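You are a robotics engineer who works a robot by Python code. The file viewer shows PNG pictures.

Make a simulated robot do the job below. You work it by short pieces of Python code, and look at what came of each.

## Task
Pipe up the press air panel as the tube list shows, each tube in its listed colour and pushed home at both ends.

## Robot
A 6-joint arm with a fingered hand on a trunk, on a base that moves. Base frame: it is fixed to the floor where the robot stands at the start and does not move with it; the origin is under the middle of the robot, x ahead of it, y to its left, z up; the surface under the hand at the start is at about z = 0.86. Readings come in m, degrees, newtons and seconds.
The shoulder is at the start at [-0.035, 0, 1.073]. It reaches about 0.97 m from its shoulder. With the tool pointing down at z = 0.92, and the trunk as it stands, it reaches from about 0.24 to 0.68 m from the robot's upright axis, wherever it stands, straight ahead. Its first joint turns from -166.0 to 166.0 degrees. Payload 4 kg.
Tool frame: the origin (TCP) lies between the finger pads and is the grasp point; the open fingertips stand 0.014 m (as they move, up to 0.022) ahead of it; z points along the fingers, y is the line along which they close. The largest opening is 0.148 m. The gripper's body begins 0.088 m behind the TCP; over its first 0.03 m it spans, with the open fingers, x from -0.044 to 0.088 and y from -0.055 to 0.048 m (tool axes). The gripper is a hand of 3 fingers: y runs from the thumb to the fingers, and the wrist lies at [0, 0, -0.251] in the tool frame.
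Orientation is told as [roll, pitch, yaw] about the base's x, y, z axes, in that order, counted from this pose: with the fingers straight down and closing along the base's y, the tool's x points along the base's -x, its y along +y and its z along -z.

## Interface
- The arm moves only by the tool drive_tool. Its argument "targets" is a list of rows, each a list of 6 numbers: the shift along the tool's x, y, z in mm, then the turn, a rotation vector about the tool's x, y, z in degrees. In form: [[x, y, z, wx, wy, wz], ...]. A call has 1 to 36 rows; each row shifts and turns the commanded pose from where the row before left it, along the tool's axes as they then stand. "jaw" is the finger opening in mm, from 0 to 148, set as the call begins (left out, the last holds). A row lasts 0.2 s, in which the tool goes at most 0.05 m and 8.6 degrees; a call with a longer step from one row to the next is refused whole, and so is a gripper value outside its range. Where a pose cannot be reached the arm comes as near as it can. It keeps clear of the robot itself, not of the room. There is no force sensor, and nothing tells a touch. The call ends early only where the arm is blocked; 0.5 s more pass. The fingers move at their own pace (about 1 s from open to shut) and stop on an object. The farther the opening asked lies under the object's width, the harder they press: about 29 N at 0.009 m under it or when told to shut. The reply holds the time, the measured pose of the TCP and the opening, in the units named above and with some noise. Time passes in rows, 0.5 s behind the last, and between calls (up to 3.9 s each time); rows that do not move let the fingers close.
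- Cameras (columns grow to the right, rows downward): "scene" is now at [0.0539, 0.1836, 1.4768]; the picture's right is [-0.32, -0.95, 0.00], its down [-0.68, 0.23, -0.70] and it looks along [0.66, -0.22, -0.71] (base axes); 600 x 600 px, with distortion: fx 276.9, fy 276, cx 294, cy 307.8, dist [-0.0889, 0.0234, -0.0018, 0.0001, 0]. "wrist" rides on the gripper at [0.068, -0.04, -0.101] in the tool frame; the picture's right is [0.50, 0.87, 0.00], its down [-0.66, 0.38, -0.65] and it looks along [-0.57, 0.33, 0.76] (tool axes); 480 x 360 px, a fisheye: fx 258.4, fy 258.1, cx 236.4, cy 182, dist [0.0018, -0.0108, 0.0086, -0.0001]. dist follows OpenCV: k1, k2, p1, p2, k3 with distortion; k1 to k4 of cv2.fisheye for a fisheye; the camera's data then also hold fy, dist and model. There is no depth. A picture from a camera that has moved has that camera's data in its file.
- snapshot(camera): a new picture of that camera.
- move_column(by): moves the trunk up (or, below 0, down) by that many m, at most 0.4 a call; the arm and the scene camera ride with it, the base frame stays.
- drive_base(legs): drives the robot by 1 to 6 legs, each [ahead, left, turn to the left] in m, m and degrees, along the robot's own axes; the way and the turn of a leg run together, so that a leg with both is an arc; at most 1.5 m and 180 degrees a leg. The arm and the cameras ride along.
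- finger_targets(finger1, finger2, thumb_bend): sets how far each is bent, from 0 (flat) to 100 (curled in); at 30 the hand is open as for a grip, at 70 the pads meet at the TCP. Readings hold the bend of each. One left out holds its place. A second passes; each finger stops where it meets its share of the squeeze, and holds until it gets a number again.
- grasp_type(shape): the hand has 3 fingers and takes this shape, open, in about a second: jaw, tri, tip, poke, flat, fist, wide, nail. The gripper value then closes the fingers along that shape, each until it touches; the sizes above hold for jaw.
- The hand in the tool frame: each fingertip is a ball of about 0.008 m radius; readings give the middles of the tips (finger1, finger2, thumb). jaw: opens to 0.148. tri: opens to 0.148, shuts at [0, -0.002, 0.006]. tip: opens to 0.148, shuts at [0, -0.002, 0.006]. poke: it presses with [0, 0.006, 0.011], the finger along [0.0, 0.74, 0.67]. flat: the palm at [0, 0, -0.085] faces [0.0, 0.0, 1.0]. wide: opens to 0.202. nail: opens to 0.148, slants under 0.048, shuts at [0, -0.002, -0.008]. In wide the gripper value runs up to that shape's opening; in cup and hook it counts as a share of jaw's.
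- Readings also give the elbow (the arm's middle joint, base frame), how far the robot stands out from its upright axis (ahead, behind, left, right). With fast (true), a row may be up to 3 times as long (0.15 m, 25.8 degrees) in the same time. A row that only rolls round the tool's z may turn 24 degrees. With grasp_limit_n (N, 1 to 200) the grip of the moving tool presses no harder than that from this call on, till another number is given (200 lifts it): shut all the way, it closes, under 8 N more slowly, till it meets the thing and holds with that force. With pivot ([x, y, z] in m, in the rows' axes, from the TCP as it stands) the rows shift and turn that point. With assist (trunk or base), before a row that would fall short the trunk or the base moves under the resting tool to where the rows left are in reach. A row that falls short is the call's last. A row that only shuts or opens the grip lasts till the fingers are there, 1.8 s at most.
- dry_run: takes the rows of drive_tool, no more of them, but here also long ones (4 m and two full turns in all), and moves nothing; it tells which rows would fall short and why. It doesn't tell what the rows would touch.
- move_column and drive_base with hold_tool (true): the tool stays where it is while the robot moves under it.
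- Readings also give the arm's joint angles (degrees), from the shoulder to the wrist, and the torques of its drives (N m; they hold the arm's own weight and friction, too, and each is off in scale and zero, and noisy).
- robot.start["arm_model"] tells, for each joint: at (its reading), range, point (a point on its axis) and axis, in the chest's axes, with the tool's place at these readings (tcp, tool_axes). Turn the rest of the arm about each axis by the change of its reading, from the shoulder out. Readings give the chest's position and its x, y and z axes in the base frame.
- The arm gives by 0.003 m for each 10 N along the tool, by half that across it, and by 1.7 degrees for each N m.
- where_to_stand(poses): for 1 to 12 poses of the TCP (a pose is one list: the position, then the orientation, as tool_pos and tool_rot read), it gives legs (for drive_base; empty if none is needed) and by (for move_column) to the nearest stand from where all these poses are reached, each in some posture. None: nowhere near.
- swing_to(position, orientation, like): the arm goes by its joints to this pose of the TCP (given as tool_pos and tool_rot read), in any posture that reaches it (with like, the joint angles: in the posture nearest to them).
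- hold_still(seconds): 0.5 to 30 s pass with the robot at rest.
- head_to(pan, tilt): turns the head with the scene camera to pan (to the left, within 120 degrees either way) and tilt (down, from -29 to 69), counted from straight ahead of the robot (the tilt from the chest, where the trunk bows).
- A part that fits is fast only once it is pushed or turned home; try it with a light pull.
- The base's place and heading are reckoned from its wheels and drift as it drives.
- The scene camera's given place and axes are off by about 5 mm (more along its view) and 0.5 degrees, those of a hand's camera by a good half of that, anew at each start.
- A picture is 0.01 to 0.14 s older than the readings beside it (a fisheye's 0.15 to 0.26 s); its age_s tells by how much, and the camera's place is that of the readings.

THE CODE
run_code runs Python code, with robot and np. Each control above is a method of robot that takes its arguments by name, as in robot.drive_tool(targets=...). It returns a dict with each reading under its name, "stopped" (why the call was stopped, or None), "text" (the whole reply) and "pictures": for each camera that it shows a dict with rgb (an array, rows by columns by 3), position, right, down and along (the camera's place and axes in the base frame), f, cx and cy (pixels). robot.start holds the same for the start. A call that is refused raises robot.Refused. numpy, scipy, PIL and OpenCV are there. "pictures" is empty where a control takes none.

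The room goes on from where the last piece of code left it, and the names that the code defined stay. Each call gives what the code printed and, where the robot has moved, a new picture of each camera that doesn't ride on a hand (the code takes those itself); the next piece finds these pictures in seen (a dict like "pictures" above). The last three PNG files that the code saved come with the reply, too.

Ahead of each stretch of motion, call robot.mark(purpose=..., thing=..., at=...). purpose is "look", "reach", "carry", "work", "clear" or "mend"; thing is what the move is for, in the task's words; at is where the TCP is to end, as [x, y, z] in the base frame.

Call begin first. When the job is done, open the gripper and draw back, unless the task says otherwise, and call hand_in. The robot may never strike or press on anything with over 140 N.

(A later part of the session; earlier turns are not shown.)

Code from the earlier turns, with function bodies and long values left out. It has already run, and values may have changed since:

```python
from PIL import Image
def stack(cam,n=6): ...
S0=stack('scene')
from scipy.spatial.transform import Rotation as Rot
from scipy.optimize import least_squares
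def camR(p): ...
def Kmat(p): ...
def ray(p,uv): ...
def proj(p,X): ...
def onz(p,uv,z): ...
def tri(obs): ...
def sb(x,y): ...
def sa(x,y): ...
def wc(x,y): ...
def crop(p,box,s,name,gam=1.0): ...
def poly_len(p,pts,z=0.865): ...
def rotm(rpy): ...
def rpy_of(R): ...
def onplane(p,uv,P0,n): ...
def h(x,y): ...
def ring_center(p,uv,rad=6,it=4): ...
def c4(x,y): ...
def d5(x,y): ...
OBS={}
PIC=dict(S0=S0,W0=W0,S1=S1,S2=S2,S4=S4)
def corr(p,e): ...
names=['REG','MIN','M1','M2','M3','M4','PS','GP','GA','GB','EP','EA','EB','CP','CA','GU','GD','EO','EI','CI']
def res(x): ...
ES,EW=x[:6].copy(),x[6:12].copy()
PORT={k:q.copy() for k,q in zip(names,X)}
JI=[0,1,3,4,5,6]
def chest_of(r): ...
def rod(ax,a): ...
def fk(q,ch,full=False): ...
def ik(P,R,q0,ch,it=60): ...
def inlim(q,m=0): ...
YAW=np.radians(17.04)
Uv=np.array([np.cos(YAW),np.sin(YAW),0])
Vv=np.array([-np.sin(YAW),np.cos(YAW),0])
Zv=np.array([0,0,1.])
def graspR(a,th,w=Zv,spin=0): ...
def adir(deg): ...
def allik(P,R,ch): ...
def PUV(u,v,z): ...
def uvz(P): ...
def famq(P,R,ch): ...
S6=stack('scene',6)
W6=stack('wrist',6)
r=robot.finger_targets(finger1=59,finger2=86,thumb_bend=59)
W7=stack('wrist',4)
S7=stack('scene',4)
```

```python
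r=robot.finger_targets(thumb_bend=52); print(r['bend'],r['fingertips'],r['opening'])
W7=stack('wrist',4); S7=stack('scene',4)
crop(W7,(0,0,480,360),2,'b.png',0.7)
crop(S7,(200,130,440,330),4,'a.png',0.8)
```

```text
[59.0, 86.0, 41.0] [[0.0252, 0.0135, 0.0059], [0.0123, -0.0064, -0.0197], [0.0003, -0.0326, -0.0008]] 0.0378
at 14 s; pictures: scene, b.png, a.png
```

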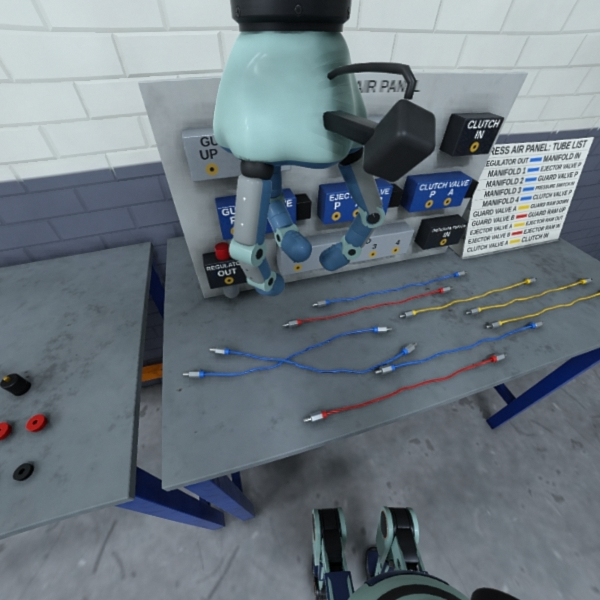

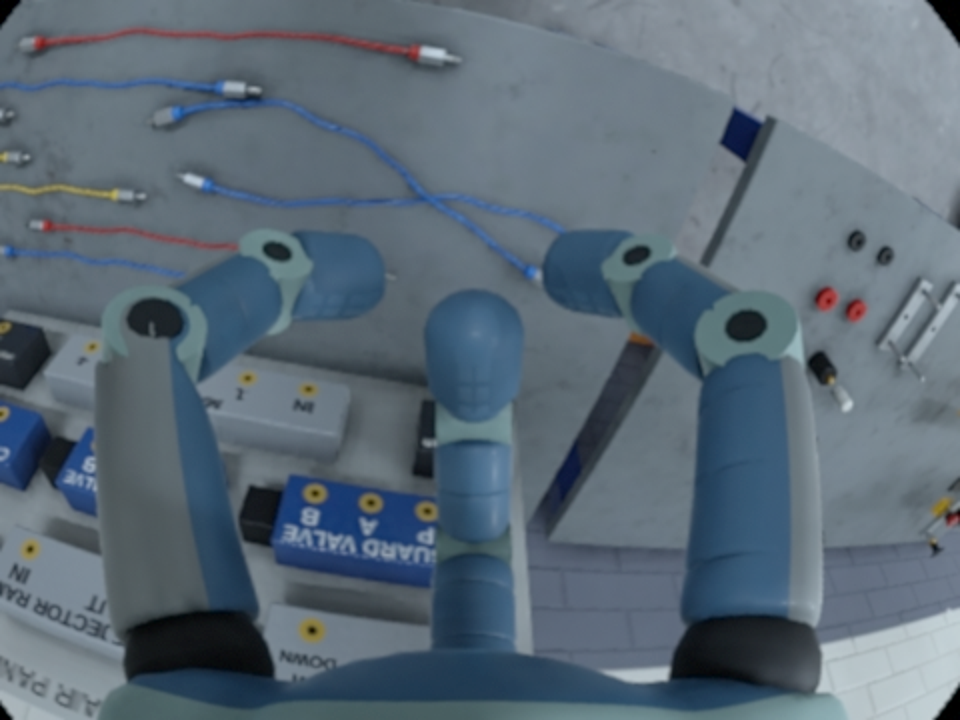

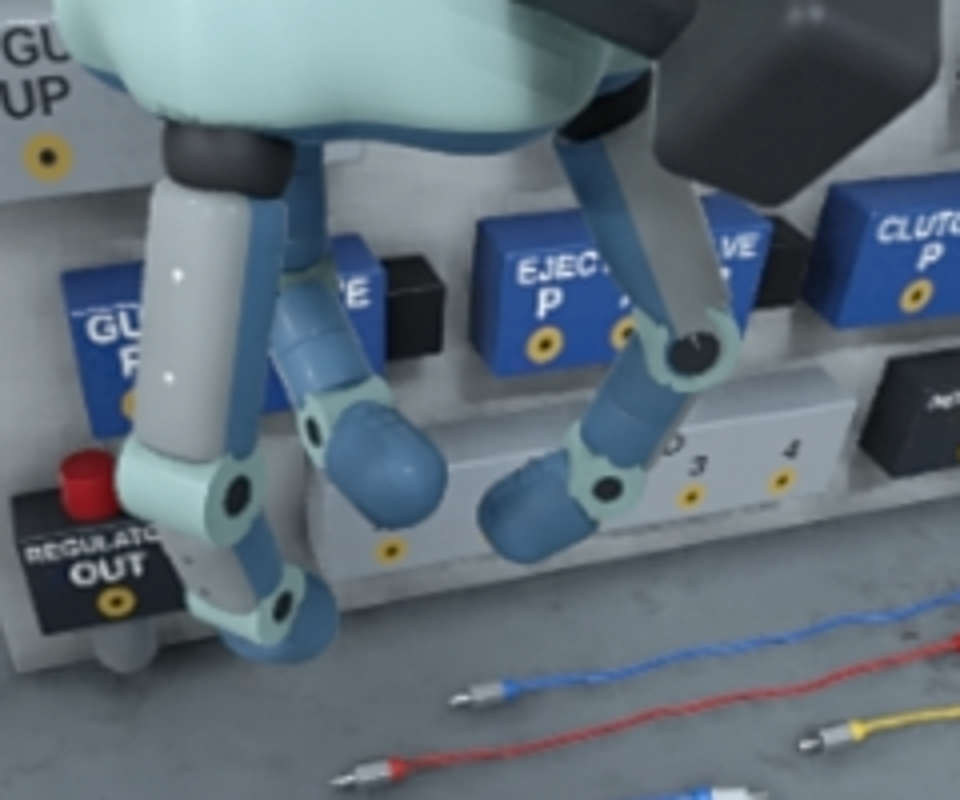

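```python
LAST=r
def pose(r): return np.array(r['tool_pos']),rotm(r['tool_rot'])
Pt,Rt=pose(r); S7c=corr(S7,ES)
def cp(x,y,s,x0,y0): return (x0+(x+.5)/s-.5,y0+(y+.5)/s-.5)
for nm,uv in [('pip52',cp(693,352,4,200,130)),('dip52',cp(607,488,4,200,130)),('pip60',cp(815,460,5,200,130)),('dip60',cp(685,613,5,200,130))]:
    X=onplane(S7c,uv,Pt+Rt@np.array([0.009,0,0]),Rt[:,0])[0]; print(nm,Rt.T@(X-Pt))
# finger1 side plane
d1=np.array([0.866,0.5,0]); n1=np.array([0.5,-0.866,0])
for nm,uv in [('f1pip59',cp(237,493,4,200,130)),('f1dip59',cp(282,606,4,200,130))]:
    X=onplane(S7c,uv,Pt+Rt@(0.009*n1),Rt@n1)[0]; Y=Rt.T@(X-Pt); print(nm,Y@d1,Y[2])
for k in ('bend','fingertips','opening','chest position','chest axes','joint angles','tool_pos','tool_rot'): print(k,r[k])
CH=chest_of(r); qnow=np.array(r['joint angles'])[JI]; print(fk(qnow,CH)[0])
S6c=corr(S6,ES)
crop(S6,(170,320,260,390),14,'a.png')
crop(S6,(330,0,480,200),6,'b.png',0.6)
```

```text
pip52 [ 0.009  -0.0626 -0.0437]
dip52 [ 0.009  -0.0509 -0.0123]
pip60 [ 0.009  -0.0554 -0.0401]
dip60 [ 0.009  -0.0387 -0.0115]
f1pip59 0.05423951102762441 -0.04034235774770849
f1dip59 0.04430908917518165 -0.008450012371077616
bend [59.0, 86.0, 41.0]
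fingertips [[0.0252, 0.0135, 0.0059], [0.0123, -0.0064, -0.0197], [0.0003, -0.0326, -0.0008]]
opening 0.0378
chest position [-0.0621, -0.0003, 0.9612]
chest axes [[0.9769, 0.0, -0.2135], [0.0, 1.0, 0.0], [0.2135, 0.0, 0.9769]]
joint angles [-46.8, -6.9, 0.0, 72.3, -9.0, 106.2, -46.3]
tool_pos [0.279, 0.2122, 1.203]
tool_rot [0.1, 0.5, 0.0]
[0.2785 0.212  1.2035]
at 14 s; pictures: a.png, b.png
```

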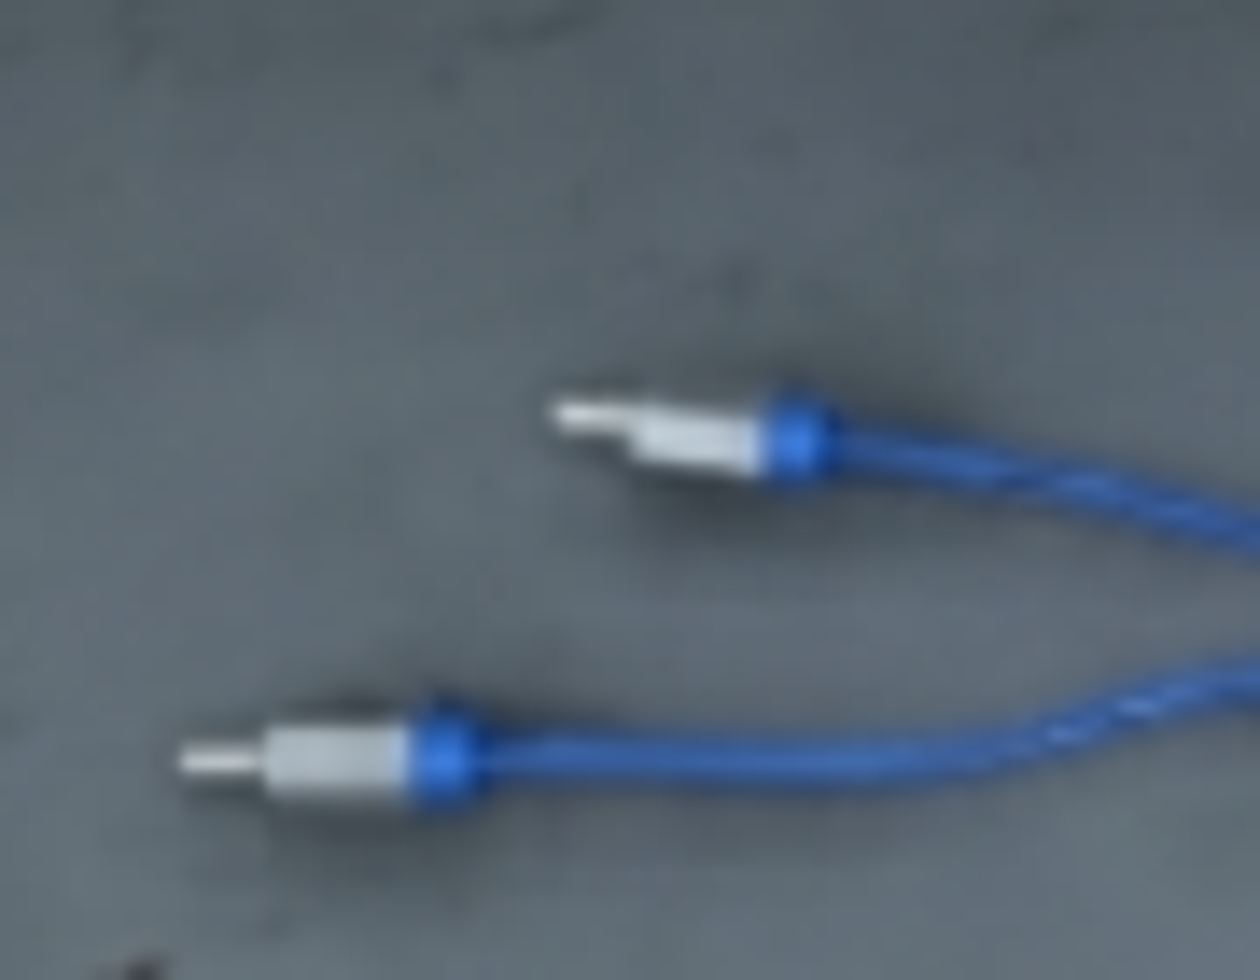

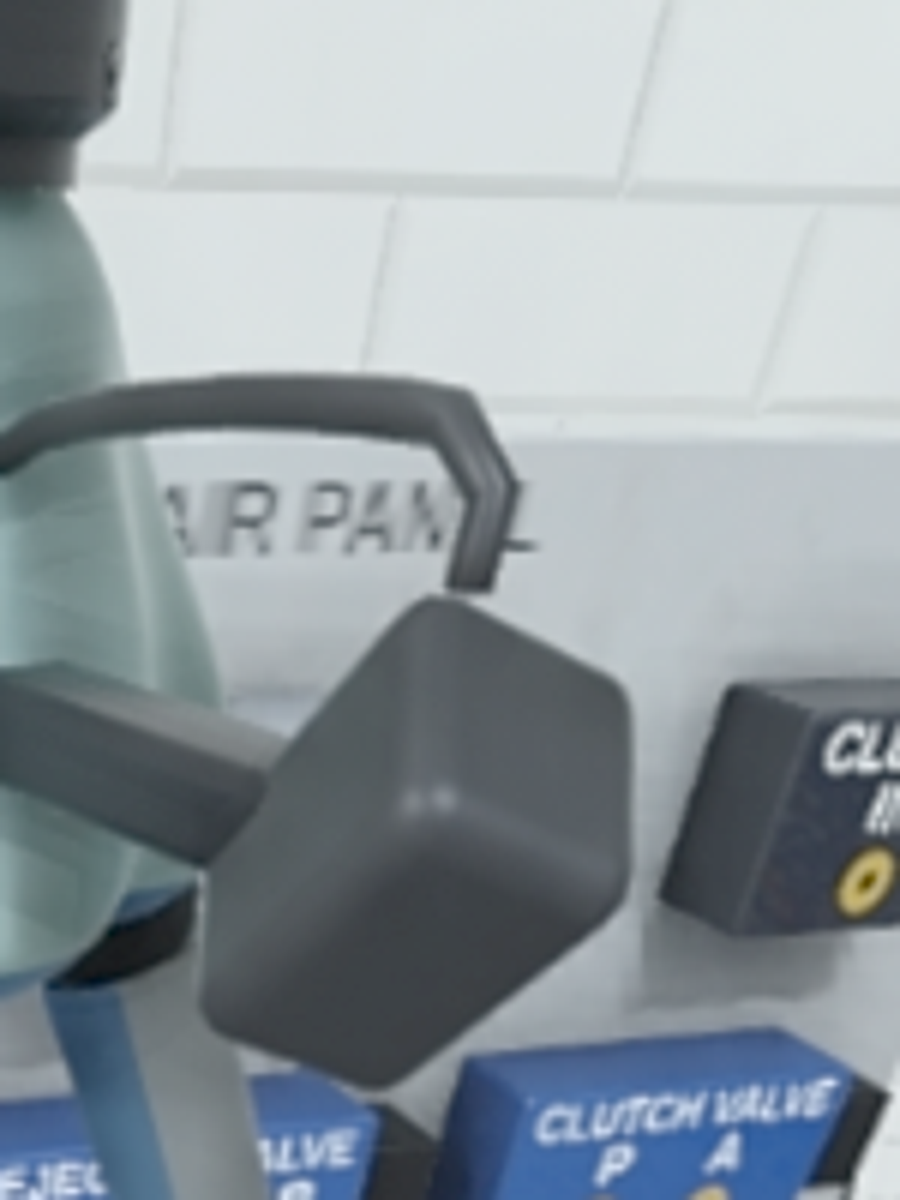

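```python
Cv=np.array([np.cos(np.radians(-30)),np.sin(np.radians(-30)),0]); Lv=np.cross(Zv,Cv)
CAMP=np.array([0.068,-0.04,-0.101]); 
CAMR=camR(W7)@Rt  # rows in tool frame
CAMP=Rt.T@(W7['position']-Pt); print(CAMR,CAMP)
WT=dict(W7); WT['position']=CAMP; WT['right'],WT['down'],WT['along']=CAMR
for nm,v in [('f2pip',545/2),('f2dip',430/2)]:
    d=ray(WT,(236.5,v))[0]
    for t in np.arange(0.09,0.15,0.01): 
        X=CAMP+d*t; print(nm,round(-X@Cv,4),round(X[2],4),round(np.hypot(-X@Cv-0.036,X[2]+0.091),4),end=' | ')
    print()
D1=np.array([0.866,0.5,0]); DT=np.array([0,-1.,0]); D2=-Cv
def handpts(r1=0.016,rt=0.016,f2pip=0.04):
    F={}
    F['f1']=[D1*0.036-Zv*0.091,D1*(0.047+(r1-0.016)*0.55)-Zv*0.0395,D1*(0.030+(r1-0.016)*0.9)-Zv*0.010,D1*r1+Zv*0.006]
    F['t']=[DT*0.036-Zv*0.091,DT*(0.053+(rt-0.0157)*0.55)-Zv*0.0405,DT*(0.0355+(rt-0.0157)*0.9)-Zv*0.0112,DT*rt-Zv*0.0008]
    F['f2']=[D2*0.036-Zv*0.091,D2*f2pip-Zv*0.038,D2*0.009-Zv*0.024,D2*-0.014-Zv*0.020]
    P=[];Rr=[];N=[]
    for k,v in F.items():
        for j,(q,rr) in enumerate(zip(v,(0.012,0.0105,0.009,0.008))): P.append(q);Rr.append(rr);N.append(k+str(j))
    for sx in (-1,1):
        for sy in (-1,1):
            for dz in (0.0,0.028): P.append(CAMP+CAMR[0]*0.011*sx+CAMR[1]*0.011*sy-CAMR[2]*dz);Rr.append(0.001);N.append('cam')
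    for a in range(0,360,30):
        for z,rr in ((-0.093,0.043),(-0.17,0.035),(-0.25,0.05)): P.append(adir(a)*rr+Zv*z);Rr.append(0.005);N.append('body')
    return np.array(P),np.array(Rr),N
def pinchframe(f1,t,th):
    # returns pinch centre and matrix G (cols: plug axis a, left, up) in tool frame
    e=np.array(f1)-np.array(t); e/=np.linalg.norm(e); th=np.radians(th)
    a=Cv*np.cos(th)+Zv*np.sin(th); a-=e*(a@e); a/=np.linalg.norm(a)
    w=np.cross(e,a); w*=np.sign(-w[2]); return (np.array(f1)+np.array(t))/2,np.c_[a,np.cross(w,a),w]
for f2 in (0.04,):
 for dr in (-0.004,0,0.004):
  for th in (36,40,44,48,52):
    r1,rt=0.0157+dr,0.0157-dr; P,Rr,N=handpts(r1,rt,f2); c,G=pinchframe(P[3],P[7],th); Q=(P-c)@G
    fr=Q[:,0]+Rr; lo=Q[:,2]-Rr
    g=lambda arr,nm,fn: round(1000*fn(arr[[i for i,n in enumerate(N) if n.startswith(nm)]]),1)
    print(dr,th,'front t',g(fr,'t',max),'f1',g(fr,'f1',max),'cam',g(fr,'cam',max),'| low f2',g(lo,'f2',min),'tdip',round(lo[6]*1000,1),'body',g(lo,'body',min),'cam',((CAMP-c)@G*1000).round(),'z',G[2].round(2),'lat',(1000*Q[[1,2,5,6],1]).round())
```

```text
[[ 0.5001  0.866   0.0024]
 [-0.6553  0.3802 -0.6528]
 [-0.5662  0.3249  0.7576]] [ 0.0691 -0.0391 -0.1017]
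f2pip -0.0008 -0.0578 0.0496 | f2pip 0.0079 -0.0529 0.0473 | f2pip 0.0167 -0.0481 0.0471 | f2pip 0.0254 -0.0432 0.049 | f2pip 0.0341 -0.0383 0.0527 | f2pip 0.0429 -0.0335 0.058 | 
f2dip -0.0124 -0.0415 0.0692 | f2dip -0.005 -0.0349 0.0695 | f2dip 0.0025 -0.0282 0.0712 | f2dip 0.0099 -0.0215 0.0742 | f2dip 0.0173 -0.0148 0.0784 | f2dip 0.0248 -0.0081 0.0836 | 
-0.004 36 front t 11.3 f1 8.0 cam 12.2 | low f2 -5.0 tdip -0.1 body 38.8 cam [ -3.  31. 123.] z [ 0.58 -0.24 -0.78] lat [-28. -21.  56.  34.]
-0.004 40 front t 10.7 f1 8.0 cam 2.4 | low f2 -9.2 tdip 0.0 body 32.6 cam [-11.  31. 122.] z [ 0.63 -0.24 -0.74] lat [-28. -21.  56.  34.]
-0.004 44 front t 10.1 f1 8.0 cam -6.3 | low f2 -13.4 tdip 0.1 body 26.1 cam [-19.  31. 121.] z [ 0.68 -0.24 -0.69] lat [-28. -21.  56.  34.]
-0.004 48 front t 9.4 f1 8.0 cam -14.3 | low f2 -17.7 tdip 0.2 body 19.5 cam [-27.  31. 120.] z [ 0.73 -0.24 -0.64] lat [-28. -21.  56.  34.]
-0.004 52 front t 8.8 f1 8.0 cam -22.3 | low f2 -21.9 tdip 0.2 body 12.8 cam [-35.  31. 117.] z [ 0.77 -0.24 -0.59] lat [-28. -21.  56.  34.]
0 36 front t 13.7 f1 8.0 cam 16.5 | low f2 -5.9 tdip 1.5 body 40.6 cam [  0.  25. 124.] z [ 0.56 -0.24 -0.79] lat [-29. -22.  55.  33.]
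0 40 front t 12.9 f1 8.0 cam 6.2 | low f2 -10.2 tdip 1.8 body 34.4 cam [ -8.  25. 124.] z [ 0.61 -0.24 -0.75] lat [-29. -22.  55.  33.]
0 44 front t 12.2 f1 8.0 cam -3.4 | low f2 -14.5 tdip 2.1 body 27.9 cam [-17.  25. 123.] z [ 0.66 -0.24 -0.71] lat [-29. -22.  55.  33.]
0 48 front t 11.4 f1 8.0 cam -11.9 | low f2 -18.8 tdip 2.3 body 20.8 cam [-26.  25. 121.] z [ 0.71 -0.24 -0.66] lat [-29. -22.  55.  33.]
0 52 front t 10.6 f1 8.0 cam -20.3 | low f2 -23.1 tdip 2.4 body 13.6 cam [-34.  25. 119.] z [ 0.76 -0.24 -0.61] lat [-29. -22.  55.  33.]
0.004 36 front t 15.9 f1 8.0 cam 18.5 | low f2 -6.2 tdip 3.2 body 41.7 cam [  1.  18. 125.] z [ 0.54 -0.24 -0.8 ] lat [-30. -23.  53.  32.]
0.004 40 front t 15.0 f1 8.0 cam 7.7 | low f2 -10.5 tdip 3.7 body 35.0 cam [ -8.  18. 125.] z [ 0.6  -0.24 -0.76] lat [-30. -23.  53.  32.]
0.004 44 front t 14.0 f1 8.0 cam -2.3 | low f2 -14.8 tdip 4.1 body 28.1 cam [-17.  18. 124.] z [ 0.65 -0.24 -0.72] lat [-30. -23.  53.  32.]
0.004 48 front t 13.1 f1 8.0 cam -11.3 | low f2 -19.1 tdip 4.4 body 20.9 cam [-26.  18. 123.] z [ 0.7  -0.24 -0.67] lat [-30. -23.  53.  32.]
0.004 52 front t 12.1 f1 8.0 cam -20.2 | low f2 -23.3 tdip 4.7 body 13.6 cam [-35.  18. 120.] z [ 0.75 -0.24 -0.62] lat [-30. -23.  53.  32.]
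at 14 s; pictures: none, as the robot has not moved
```

```python
from scipy.interpolate import PchipInterpolator
from scipy.spatial.transform import Slerp
def ang(Ra,Rb): return np.degrees(np.linalg.norm(Rot.from_matrix(Ra.T@Rb).as_rotvec()))
def dense_cart(wps,pv=np.zeros(3),n=200):
    # wps: list of (P,R) of the TCP; pv: point in tool frame that follows the smooth curve
    Q=np.array([P+R@pv for P,R in wps]); Rs=[R for P,R in wps]
    c=np.r_[0,np.cumsum([max(np.linalg.norm(Q[i+1]-Q[i])/0.04,ang(Rs[i],Rs[i+1])/7.5,1e-3) for i in range(len(wps)-1)])]
    s=np.linspace(0,c[-1],n); Pp=PchipInterpolator(c,Q)(s)
    RR=Slerp(c,Rot.from_matrix(Rs))(s).as_matrix()
    return [(p-R@pv,R) for p,R in zip(Pp,RR)]
def timed(path,v=0.04,w=7.5,ramp=2.0):
    d=np.array([max(np.linalg.norm(path[i+1][0]-path[i][0])/v,ang(path[i][1],path[i+1][1])/w) for i in range(len(path)-1)])+1e-9
    c=np.r_[0,np.cumsum(d)]; T=c[-1]
    n=1
    while True:
        k=np.arange(n)+0.5; sp=np.minimum(1,np.minimum(k,n-k)/ramp) if ramp>0 else np.ones(n)
        if sp.sum()>=T: break
        n+=1
    ss=np.minimum(np.cumsum(sp)/sp.sum()*T,T)
    Pp=np.array([np.interp(ss,c,[p[0][j] for p in path]) for j in range(3)]).T
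    RR=Slerp(c,Rot.from_matrix([p[1] for p in path]))(ss).as_matrix()
    return list(zip(Pp,RR))
def rows_of(P0,R0_,seq):
    rows=[]
    for P,R in seq:
        rows.append([float(x) for x in np.r_[R0_.T@(P-P0)*1000,np.degrees(Rot.from_matrix(R0_.T@R).as_rotvec())].round(3)]); P0,R0_=P,R
    return rows
HP,HR,HN=handpts(0.022,0.022,0.034)
def check(seq,verbose=True):
    ch=chest_of(LAST); q=np.array(LAST['joint angles'])[JI]; qs=[q]; emax=0; zmin=9; umax=-9
    Pp,Rp=pose(LAST)
    for P,R in seq:
        for f in (0.25,0.5,0.75,1):
            q,e=ik(Pp+(P-Pp)*f,Rp@Rot.from_rotvec(f*Rot.from_matrix(Rp.T@R).as_rotvec()).as_matrix(),q,ch)
        Pp,Rp=P,R; qs.append(q); emax=max(emax,e); W=P+HP@R.T
        zmin=min(zmin,(W[:,2]-HR).min()); umax=max(umax,(W@Uv+HR).max())
    qs=np.array(qs); step=np.abs(np.diff(qs,axis=0)).max(0)
    ok=emax<1e-3 and all(inlim(q,1) for q in qs) and step.max()<25
    if verbose: print('rows',len(seq),'ok',ok,'ikerr',round(emax,4),'qend',qs[-1].round(),'min',qs.min(0).round(),'max',qs.max(0).round(),'step',step.round(),'zmin',round(zmin,4),'umax',round(umax,4))
    return ok
def run(seq,**kw):
    global LAST
    P0,R0_=pose(LAST); rows=rows_of(P0,R0_,seq)
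    for i in range(0,len(rows),36):
        LAST=robot.drive_tool(targets=rows[i:i+36],**kw)
        if LAST['stopped']: print('STOPPED',LAST['stopped']); break
    P,R=pose(LAST); print('t',LAST['time'],'err mm',((P-seq[-1][0])*1000).round(1),'deg',round(ang(R,seq[-1][1]),2),'q',LAST['joint angles'])
    return LAST
def plan(wps,pv=np.zeros(3),**kw): return timed(dense_cart([pose(LAST)]+list(wps),pv),**kw)
def planq(P,R,qhint,**kw):
    ch=chest_of(LAST); q0=np.array(LAST['joint angles'])[JI]; q1,e=ik(P,R,qhint,ch,200); P0,R0_=pose(LAST); Pm,Rm=fk(q0,ch)
    path=[]
    for f in np.linspace(0,1,120):
        p,r_=fk(q0+(q1-q0)*f,ch); path.append((p+(P0-Pm)*(1-f),r_@Rot.from_rotvec((1-f)*Rot.from_matrix(Rm.T@R0_).as_rotvec()).as_matrix()))
    return timed(path,**kw)
def frame(a,w=Zv):
    a=np.array(a,float); a/=np.linalg.norm(a); w=w-a*(a@w); w=w/np.linalg.norm(w); return np.c_[a,np.cross(w,a),w]
TH=39
PC,GF=pinchframe(D1*0.0157+Zv*0.006,DT*0.0157-Zv*0.0008,TH); print(PC,GF)
def toolpose(X,a,pc=None,G=None,w=Zv):
    pc=PC if pc is None else pc; G=GF if G is None else G
    R=frame(a,w)@G.T; return np.array(X)-R@pc,R
ZT=0.86
A=onz(S6c,[cp(800,440,14,170,320),cp(552,413,14,170,320)],ZT+0.006); print(A)
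a=A[1]-A[0]; print(np.linalg.norm(a)); a/=np.linalg.norm(a); print(a)
X=A[0]+a*0.009; X[2]=ZT+0.009
P,R=toolpose(X+Zv*0.05,a)
seq=plan([(P,R)]); check(seq)
seq2=planq(P,R,[-28,19,109,59,33,17]); check(seq2); print(np.array([p for p,_ in seq2]))
```

```text
[ 0.0068 -0.0039  0.0026] [[ 0.6061 -0.4851  0.6304]
 [-0.523  -0.8402 -0.1437]
 [ 0.5993 -0.2426 -0.7629]]
[[0.4029 0.3495 0.866 ]
 [0.407  0.3881 0.866 ]]
0.03878860022507676
[0.1045 0.9945 0.    ]
rows 20 ok True ikerr 0.0 qend [-33.   4. 117.  45.  19.  32.] min [-47.  -7.  72.  -9.  19. -46.] max [-29.   4. 117.  45. 106.  32.] step [2. 2. 3. 4. 6. 5.] zmin 0.9119 umax 0.524
rows 21 ok True ikerr 0.0 qend [-33.   4. 117.  45.  19.  32.] min [-47.  -7.  72.  -9.  19. -46.] max [-33.   4. 117.  45. 106.  32.] step [1. 1. 3. 4. 6. 5.] zmin 0.9119 umax 0.524
[[0.2809 0.2192 1.1969]
 [0.2861 0.2399 1.1787]
 [0.2916 0.2645 1.1568]
 [0.2963 0.2862 1.1372]
 [0.3006 0.3052 1.1194]
 [0.305  0.322  1.1032]
 [0.3097 0.3365 1.0881]
 [0.3147 0.349  1.0739]
 [0.3203 0.3595 1.0604]
 [0.3265 0.3682 1.0474]
 [0.3331 0.3749 1.0346]
 [0.3402 0.3798 1.022 ]
 [0.3478 0.3828 1.0094]
 [0.3557 0.3839 0.9968]
 [0.3637 0.3832 0.9839]
 [0.3719 0.3806 0.9709]
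 [0.38   0.376  0.9576]
 [0.3879 0.3695 0.944 ]
 [0.3954 0.3611 0.9302]
 [0.4007 0.3536 0.9197]
 [0.4024 0.3508 0.9161]]
at 14 s; pictures: none, as the robot has not moved
```

```python
robot.mark(purpose="reach",thing="blue tube, left plug",at=[float(v) for v in P-Zv*0.05])
run(seq); print(LAST['fingertips'],LAST['chest position'])
W8=stack('wrist',6); S8=stack('scene',4)
crop(W8,(0,0,480,360),3,'b.png',0.8)
```

```text
t 18.7 err mm [-0.   0.2 -1.5] deg 0.19 q [-33.1, 4.0, 0.0, 117.0, 45.0, 18.7, 31.9]
[[0.0252, 0.0135, 0.0059], [0.0123, -0.0064, -0.0197], [0.0001, -0.0315, -0.0013]] [-0.0621, -0.0003, 0.9612]
at 19 s; pictures: scene, b.png
```

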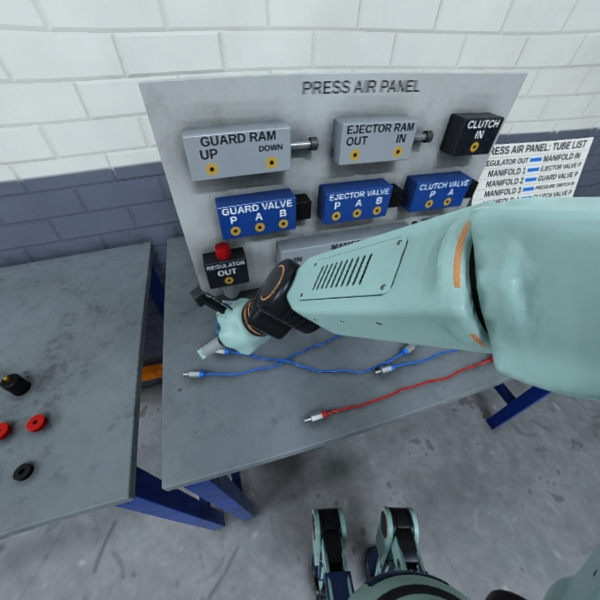

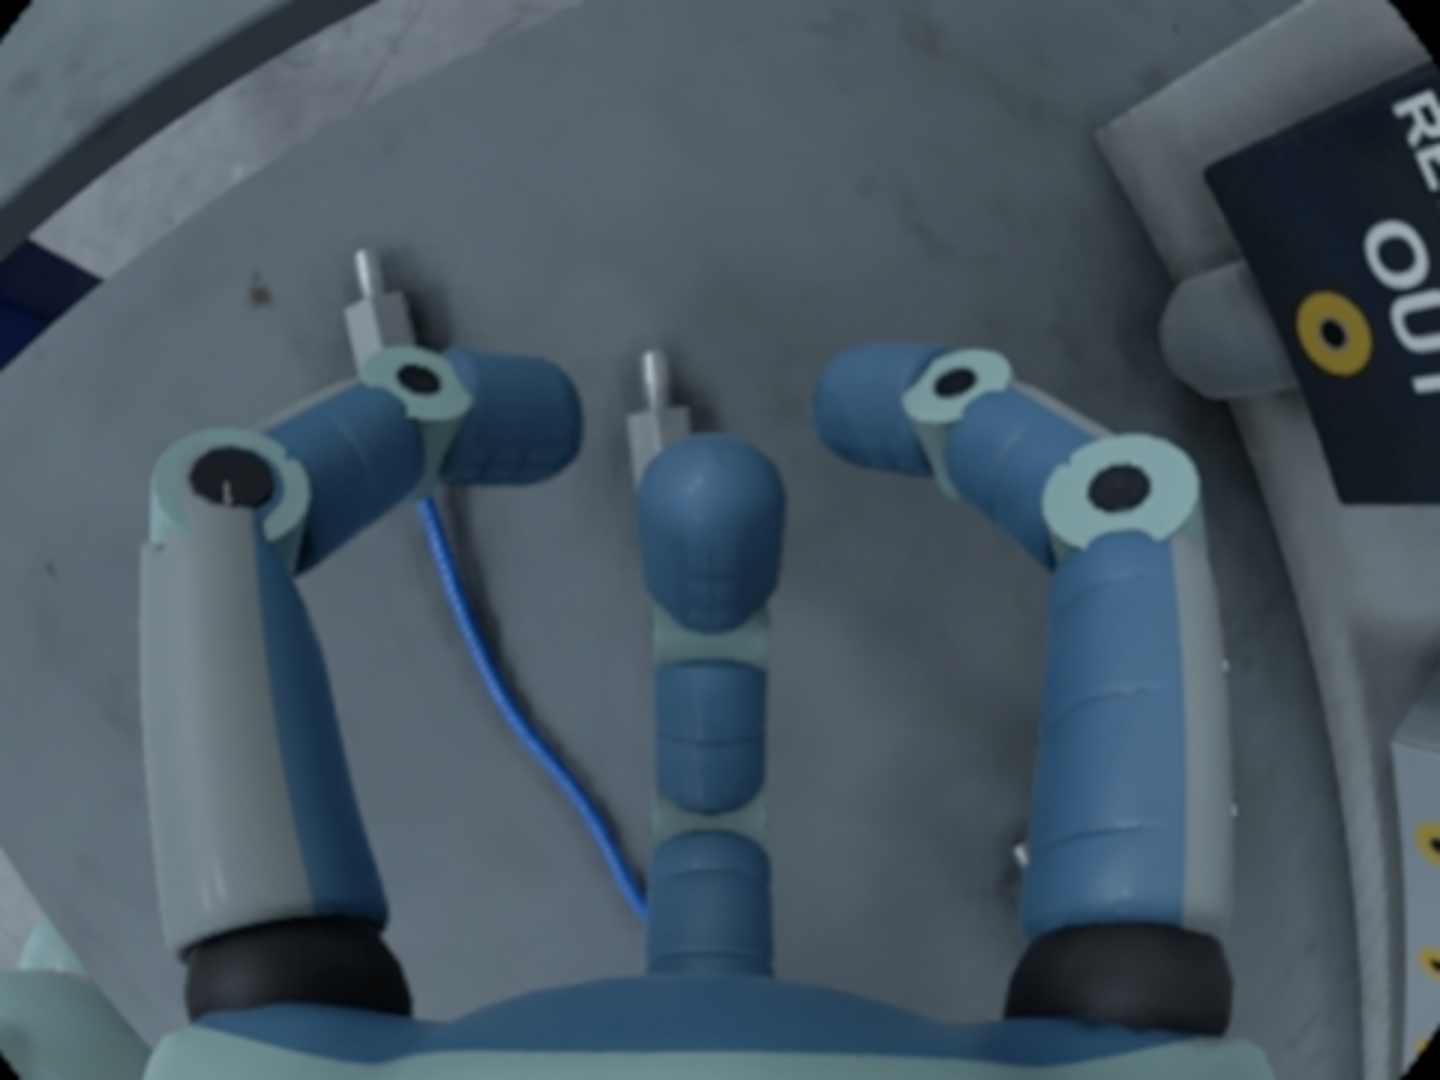

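```python
crop(W8,(100,70,250,180),9,'a.png',0.8)
crop(W8,(400,70,480,150),12,'b.png',0.8)
W8c=corr(W8,EW)
print(proj(W8c,[A[0],A[1],PORT['REG'],PORT['MIN'],PORT['M1']]))
```

```text
[[224.0246 170.5738]
 [215.9637 115.9975]
 [442.1382 111.2156]
 [476.9786 279.6624]
 [477.0243 319.6116]]
at 19 s; pictures: a.png, b.png
```

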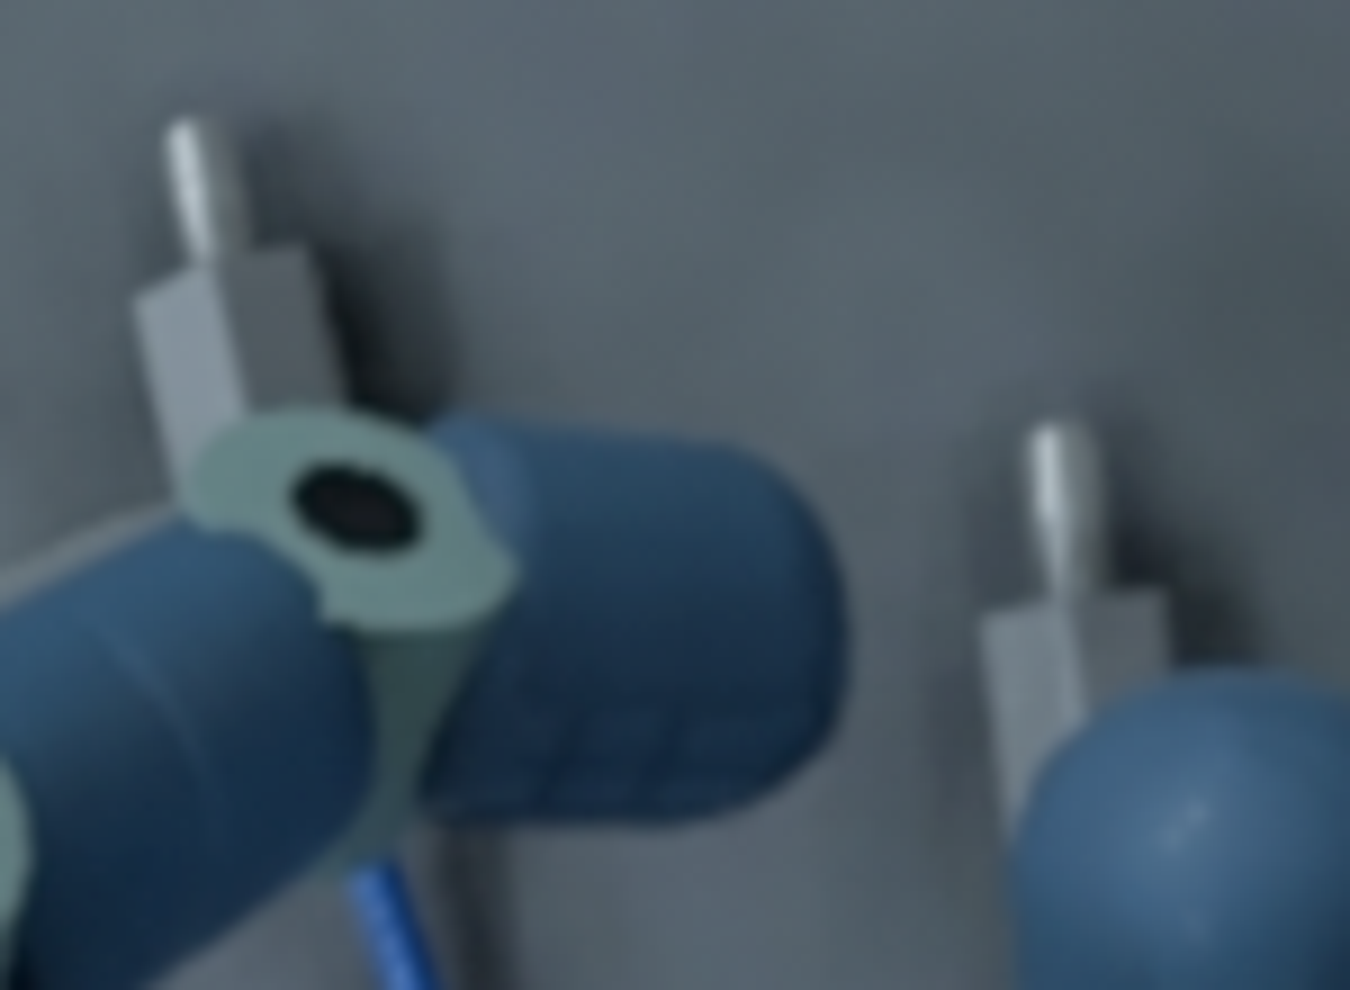

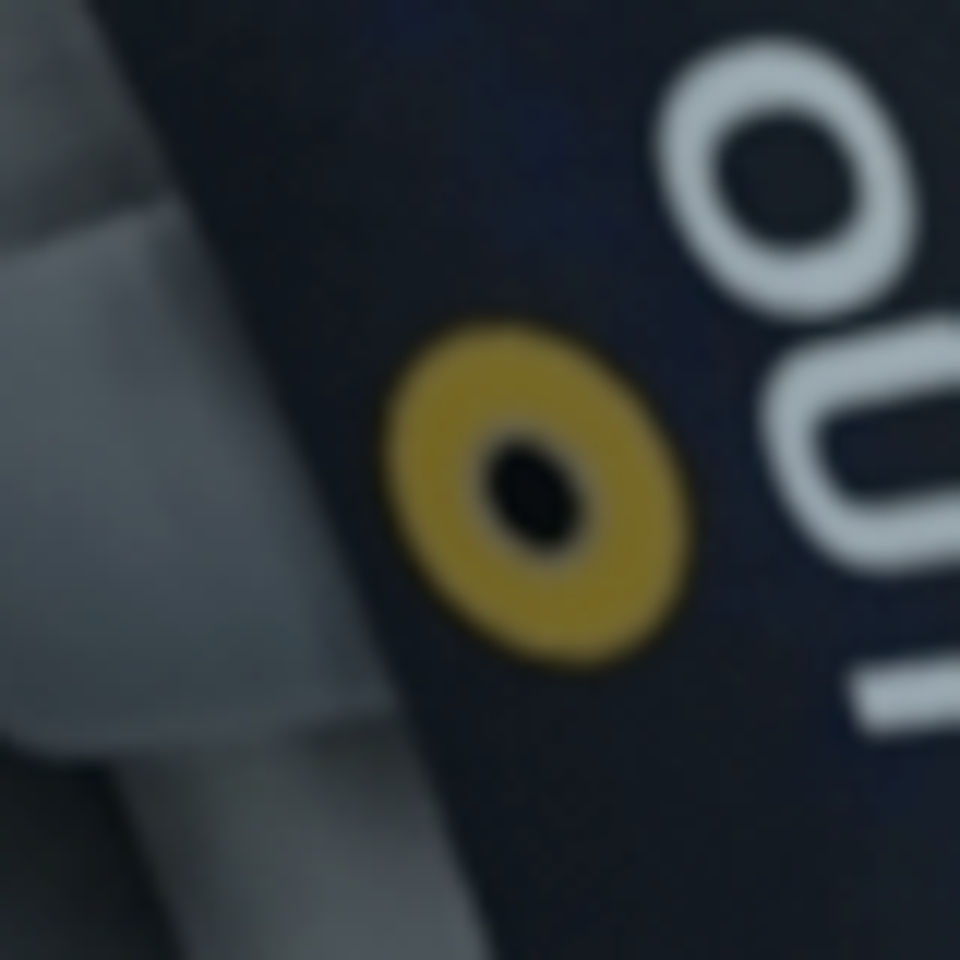

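```python
from scipy.ndimage import map_coordinates, gaussian_filter
def sample(p,X,img=None):
    uv=proj(p,X.reshape(-1,3)); a=p['rgb'].astype(float) if img is None else img
    o=np.stack([map_coordinates(a[...,c],[uv[:,1],uv[:,0]],order=3,mode='nearest') for c in range(a.shape[2])],-1)
    ins=(uv[:,0]>1)&(uv[:,1]>1)&(uv[:,0]<a.shape[1]-2)&(uv[:,1]<a.shape[0]-2)
    return o.reshape(X.shape[:-1]+(-1,)),ins.reshape(X.shape[:-1])
def rect(p,C,ex,ey,hw,hh,step):
    xs=np.arange(-hw,hw+1e-9,step); ys=np.arange(-hh,hh+1e-9,step)
    X=C+xs[None,:,None]*ex+ys[:,None,None]*ey; return sample(p,X)+(xs,ys)
from scipy.special import erf
def find_ring(p,C,show=False):
    # returns uv of ring centre, world point on the plane, fit quality
    d=(C-p['position'])/np.linalg.norm(C-p['position'])
    if d@p['along']<0.3: return None
    im,ins,xs,ys=rect(p,C,-Vv,-Zv,0.015,0.015,0.0006)
    if ins.mean()<0.97: return None
    y=im[...,0]-im[...,2]; XX,YY=np.meshgrid(xs,ys)
    J=np.array([(proj(p,C+e*0.001)-proj(p,C))[0] for e in (-Vv,-Zv)]).T*1000
    w=np.clip(y-np.percentile(y,20)-0.5*(y.max()-np.percentile(y,20)),0,None)
    if y.max()<20 or w.sum()==0: return None
    c0=[(w*XX).sum()/w.sum(),(w*YY).sum()/w.sum()]
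    Ji=np.linalg.inv(J)
    def f(x):
        dx,dy=XX-x[0]*1e-3,YY-x[1]*1e-3; r=np.hypot(dx,dy)+1e-9; n=np.stack([dx/r,dy/r],-1); sg=x[5]*np.linalg.norm(n@Ji,axis=-1)*1.414
        m=0.5*(erf((x[4]*1e-3-r)/sg)-erf((0.0036-r)/sg)); hole=0.5*(1+erf((0.0036-r)/sg))
        return ((x[2]+x[3]*m+x[6]*hole-y)[(np.hypot(XX-c0[0],YY-c0[1])<0.014)&ins]).ravel()
    s=least_squares(f,[c0[0]*1e3,c0[1]*1e3,np.percentile(y,20),y.max()-np.percentile(y,20),9.5,1.0,0],loss='soft_l1',f_scale=5)
    X=C-Vv*s.x[0]*1e-3-Zv*s.x[1]*1e-3; q=np.sqrt(np.mean(s.fun**2))/abs(s.x[3])
    return proj(p,X)[0],X,q,s.x[4]
PIC.update(S6=S6,S8=S8,W6=W6,W8=W8)
def detect(v,qmax=0.06,verbose=False):
    p=corr(PIC[v],ES if v[0]=='S' else EW); o={}
    for k in names:
        f=find_ring(p,PORT[k])
        if f is not None and f[2]<qmax and 8.3<f[3]<11.5 and np.linalg.norm(f[1]-PORT[k])<0.008: o[k]=f[0]
        if verbose and f is not None: print(v,k,(uvz(f[1]-PORT[k])*1000).round(1),round(f[2],3),round(f[3],1),k in o)
    OBS[v]=o; return o
for v in PIC: print(v,list(detect(v,verbose=(v in('W8','W6')))))
crop(S6,(160,360,210,410),16,'a.png'); crop(W8,(60,70,110,120),16,'b.png');crop(S0,(120,430,170,480),16,'c.png')
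```

```text
S0 ['REG', 'MIN', 'M1', 'M2', 'M3', 'M4', 'PS', 'GP', 'GA', 'GB', 'EP', 'EA', 'CP', 'CA', 'GD', 'EI', 'CI']
W0 ['REG', 'MIN', 'M1', 'M2', 'GP', 'GA', 'GB', 'EP', 'EA', 'CP', 'CA', 'GD']
S1 ['REG', 'MIN', 'M1', 'M2', 'M3', 'M4', 'PS', 'GP', 'GA', 'GB', 'EB', 'CP', 'CA', 'GD', 'EO', 'EI', 'CI']
S2 ['REG', 'MIN', 'M1', 'M2', 'M3', 'M4', 'PS', 'GP', 'GB', 'EP', 'EA', 'EB', 'CP', 'CA', 'GU', 'EO', 'EI']
S4 ['MIN', 'M1', 'M2', 'M3', 'M4', 'PS', 'GA', 'GB', 'EP', 'EA', 'EB', 'CP', 'CA', 'GD', 'EO', 'CI']
S6 ['REG', 'MIN', 'M2', 'M3', 'M4', 'PS', 'EP', 'CP', 'CA', 'GU', 'CI']
S8 ['REG', 'GP', 'GA', 'GB', 'EP', 'EA', 'EB', 'CP', 'CA', 'GU', 'GD', 'EO', 'EI', 'CI']
W6 MIN [ 0.  -0.6 -1.9] 0.026 9.3 True
W6 M1 [-0.   3.7  1.3] 0.251 8.4 False
W6 M4 [-0.  -1.2 -0.7] 0.022 9.4 True
W6 GP [ 0.  -0.7 -1. ] 0.07 7.2 False
W6 GA [-0.   0.1 -1. ] 0.017 9.3 True
W6 GB [ 0.  -0.1 -0.8] 0.02 9.4 True
W6 EB [-0.  -0.5 -0.2] 0.035 9.2 True
W6 GD [-0.   0.3 -0.4] 0.011 9.1 True
W6 EO [ 0.  -6.3  2.6] 0.027 3.7 False
W6 EI [-0.  -0.1  0.2] 0.01 8.6 True
W6 ['MIN', 'M4', 'GA', 'GB', 'EB', 'GD', 'EI']
W8 REG [-0.  -0.   1.6] 0.042 9.7 True
W8 ['REG']
at 19 s; pictures: a.png, b.png, c.png
```

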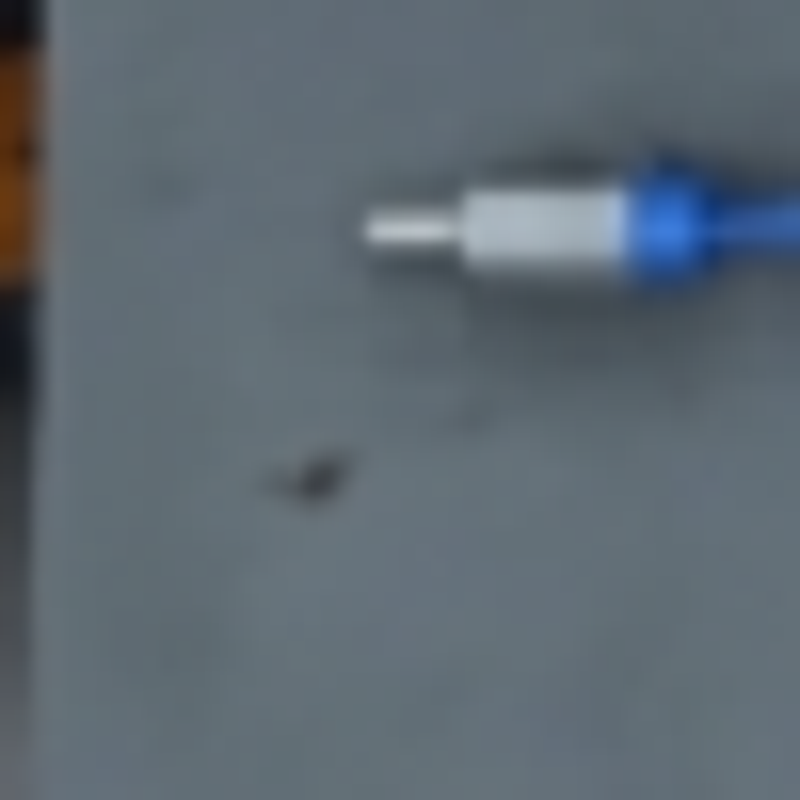

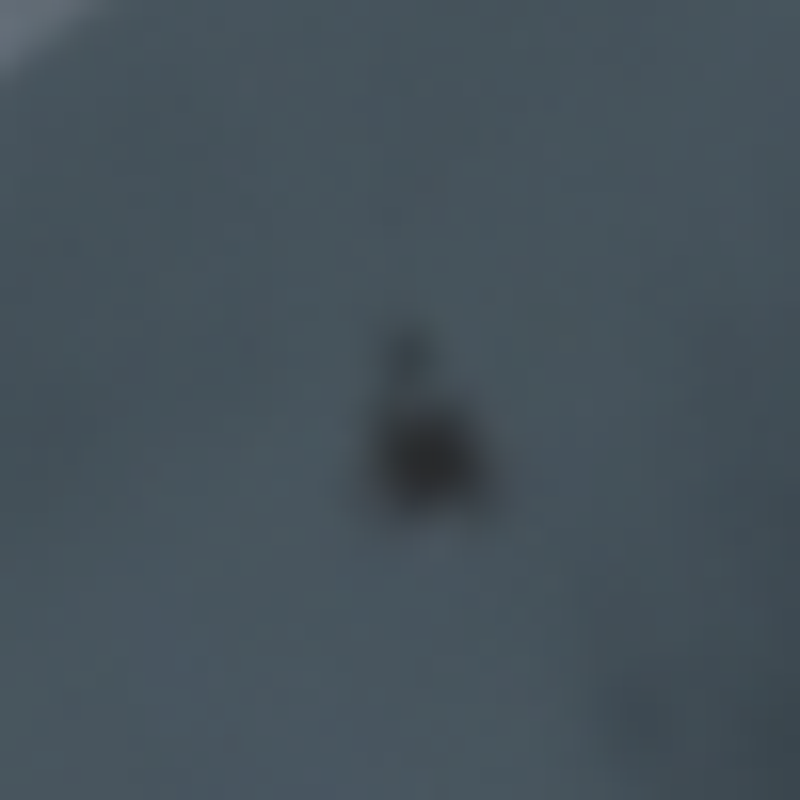

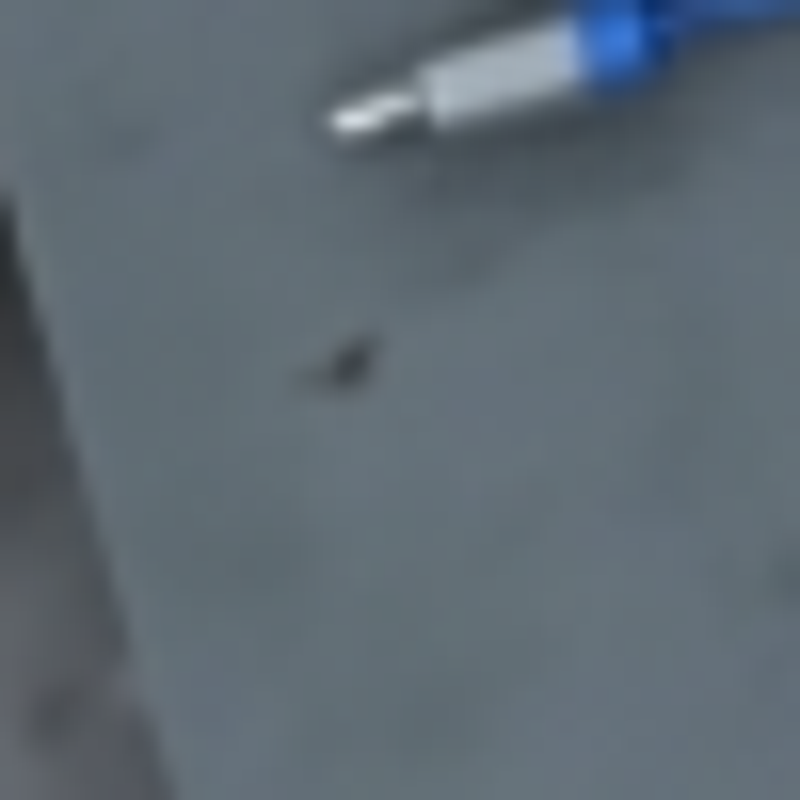

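```python
TPTS={'spot':{'S6':cp(319,481,16,160,360),'W8':cp(428,460,16,60,70),'S0':cp(349,366,16,120,430),'W0':wc(1224,389)}}
def BA(views=None,verbose=True):
    global ES,EW,ZT,YAW,Uv,Vv,UF
    views=[v for v in (views or OBS) if OBS[v]]; tn=list(TPTS); nv=len(views)
    def unpack(x):
        U=np.array([np.cos(x[12]),np.sin(x[12]),0]); V=np.array([-U[1],U[0],0]); vz=x[15:55].reshape(-1,2)
        return U,V,x[13]*U+vz[:,:1]*V+vz[:,1:]*Zv,x[55:55+2*len(tn)].reshape(-1,2),x[55+2*len(tn):].reshape(-1,6)
    def res(x):
        U,V,X,Y,D=unpack(x); r=[]
        for i,v in enumerate(views):
            p=corr(PIC[v],(x[:6] if v[0]=='S' else x[6:12])+D[i]); ks=list(OBS[v])
            r.append(((proj(p,X[[names.index(k) for k in ks]])-np.array([OBS[v][k] for k in ks]))/0.15).ravel())
            for j,t in enumerate(tn):
                if v in TPTS[t]: r.append((proj(p,np.r_[Y[j],x[14]])[0]-TPTS[t][v])/0.3)
        for row in (slice(0,7),slice(7,15),slice(15,20)): r.append((X[row,2]-X[row,2].mean())/0.0001)
        r+=[x[:3]/0.005,x[3:6]/0.008,x[6:9]/0.003,x[9:12]/0.005,[(x[14]-0.86)/0.005],(D[:,:3]/0.0003).ravel(),(D[:,3:]/0.0007).ravel()]
        return np.concatenate(r)
    x0=np.r_[ES,EW,YAW,np.mean([PORT[k]@Uv for k in names]),ZT,np.array([uvz(PORT[k])[1:] for k in names]).ravel(),np.array([onz(PIC[list(TPTS[t])[0]],list(TPTS[t].values())[0],ZT)[0,:2] for t in tn]).ravel(),np.zeros(6*nv)]
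    s=least_squares(res,x0,loss='soft_l1',x_scale=1e-3); x=s.x; Uv,Vv,X,Y,D=unpack(x)
    ES,EW,YAW,UF,ZT=x[:6].copy(),x[6:12].copy(),x[12],x[13],x[14]
    for k,q in zip(names,X): PORT[k]=q.copy()
    if verbose:
        sd=np.sqrt(np.diag(np.linalg.inv(s.jac.T@s.jac)))
        print('cost',s.cost,'n',len(s.fun),'\nES',ES*1000,'\nEW',EW*1000,'sd',sd[6:12]*1000,'\nyaw',np.degrees(YAW),'UF',UF,sd[13],'ZT',ZT,sd[14])
        print({k:tuple(uvz(PORT[k])[1:].round(4).tolist()) for k in names})
        print({v:(D[i]*1000).round(1).tolist() for i,v in enumerate(views)})
BA()
```

```text
cost 25.492408276874556 n 319 
ES [ 2.5587 -1.1563  6.336  -6.3238  5.4937 -1.5069] 
EW [ 0.5793 -0.1752 -2.3811 -2.5104 -0.5936 -0.2145] sd [0.8117 0.745  1.4702 1.6964 1.5601 1.458 ] 
yaw 16.84964860422394 UF 0.6202263373517709 0.0014076020643098844 ZT 0.8611732528265965 0.001916289681798555
{'REG': (0.1829, 0.9438), 'MIN': (0.023, 0.9438), 'M1': (-0.042, 0.9438), 'M2': (-0.1069, 0.9438), 'M3': (-0.1719, 0.9438), 'M4': (-0.2369, 0.9438), 'PS': (-0.3869, 0.9438), 'GP': (0.1509, 1.0635), 'GA': (0.1028, 1.0635), 'GB': (0.0549, 1.0635), 'EP': (-0.059, 1.0635), 'EA': (-0.1072, 1.0634), 'EB': (-0.1551, 1.0635), 'CP': (-0.291, 1.0634), 'CA': (-0.343, 1.0634), 'GU': (0.1727, 1.1834), 'GD': (0.0728, 1.1834), 'EO': (-0.082, 1.1834), 'EI': (-0.1722, 1.1834), 'CI': (-0.3572, 1.1834)}
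{'S0': [-0.0, 0.0, -0.0, -0.1, -0.0, 0.0], 'W0': [0.1, -0.1, -0.3, 0.6, -0.1, 0.0], 'S1': [-0.0, -0.0, 0.1, -0.1, 0.1, 0.0], 'S2': [0.1, 0.0, 0.1, -0.2, -0.1, 0.1], 'S4': [0.0, 0.0, -0.0, -0.1, 0.1, -0.2], 'S6': [-0.0, -0.0, -0.0, 0.2, -0.0, -0.0], 'S8': [-0.1, -0.0, -0.1, 0.2, -0.1, -0.0], 'W6': [-0.1, 0.1, 0.1, -0.6, 0.0, 0.1], 'W8': [-0.0, -0.0, 0.1, -0.0, 0.0, -0.1]}
at 19 s; pictures: none, as the robot has not moved
```

```python
from PIL import ImageDraw
def topview(p,C,a,name='a.png',hw=0.03,hh=0.035,step=0.00007,gam=0.7,marks=(),w=Zv):
    F=frame(a,w); im,ins,xs,ys=rect(p,np.array(C),-F[:,1],-F[:,0],hw,hh,step*2)
    im=(255*(np.clip(im,0,255)/255)**gam).astype(np.uint8); I=Image.fromarray(im); I=I.resize((I.width*2,I.height*2),Image.BICUBIC); d=ImageDraw.Draw(I)
    px=lambda l,f:((l+hw)/step+0.5,(-f+hh)/step+0.5)
    for l in np.arange(-round(hw,2),hw+1e-6,0.005):
        for f in np.arange(-round(hh,2),hh+1e-6,0.005):
            x,y=px(l,f); big=abs(round(l*1000))%10==0 and abs(round(f*1000))%10==0; r_=4 if big else 1.5
            d.line([x-r_,y,x+r_,y],fill=(255,255,0)); d.line([x,y-r_,x,y+r_],fill=(255,255,0))
    x,y=px(0,0); d.line([x,0,x,I.height],fill=(255,0,0)); d.line([0,y,I.width,y],fill=(255,0,0))
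    I.save(name)
    return lambda x,y: np.array(C)+(-F[:,1])*((x-0.5)*step-hw)+F[:,0]*(hh-(y-0.5)*step)
W8c=corr(W8,EW); S6c=corr(S6,ES)
A=onz(S6c,[cp(800,440,14,170,320),cp(552,413,14,170,320)],ZT+0.007); a=A[1]-A[0]; a/=np.linalg.norm(a); print(A,a)
C=A[1]-a*0.02
f8=topview(W8c,C,a,'a.png'); topview(S6c,C,a,'b.png')
```

```text
[[0.4025 0.3488 0.8682]
 [0.4066 0.3873 0.8682]] [0.1058 0.9944 0.    ]
at 19 s; pictures: a.png, b.png
```

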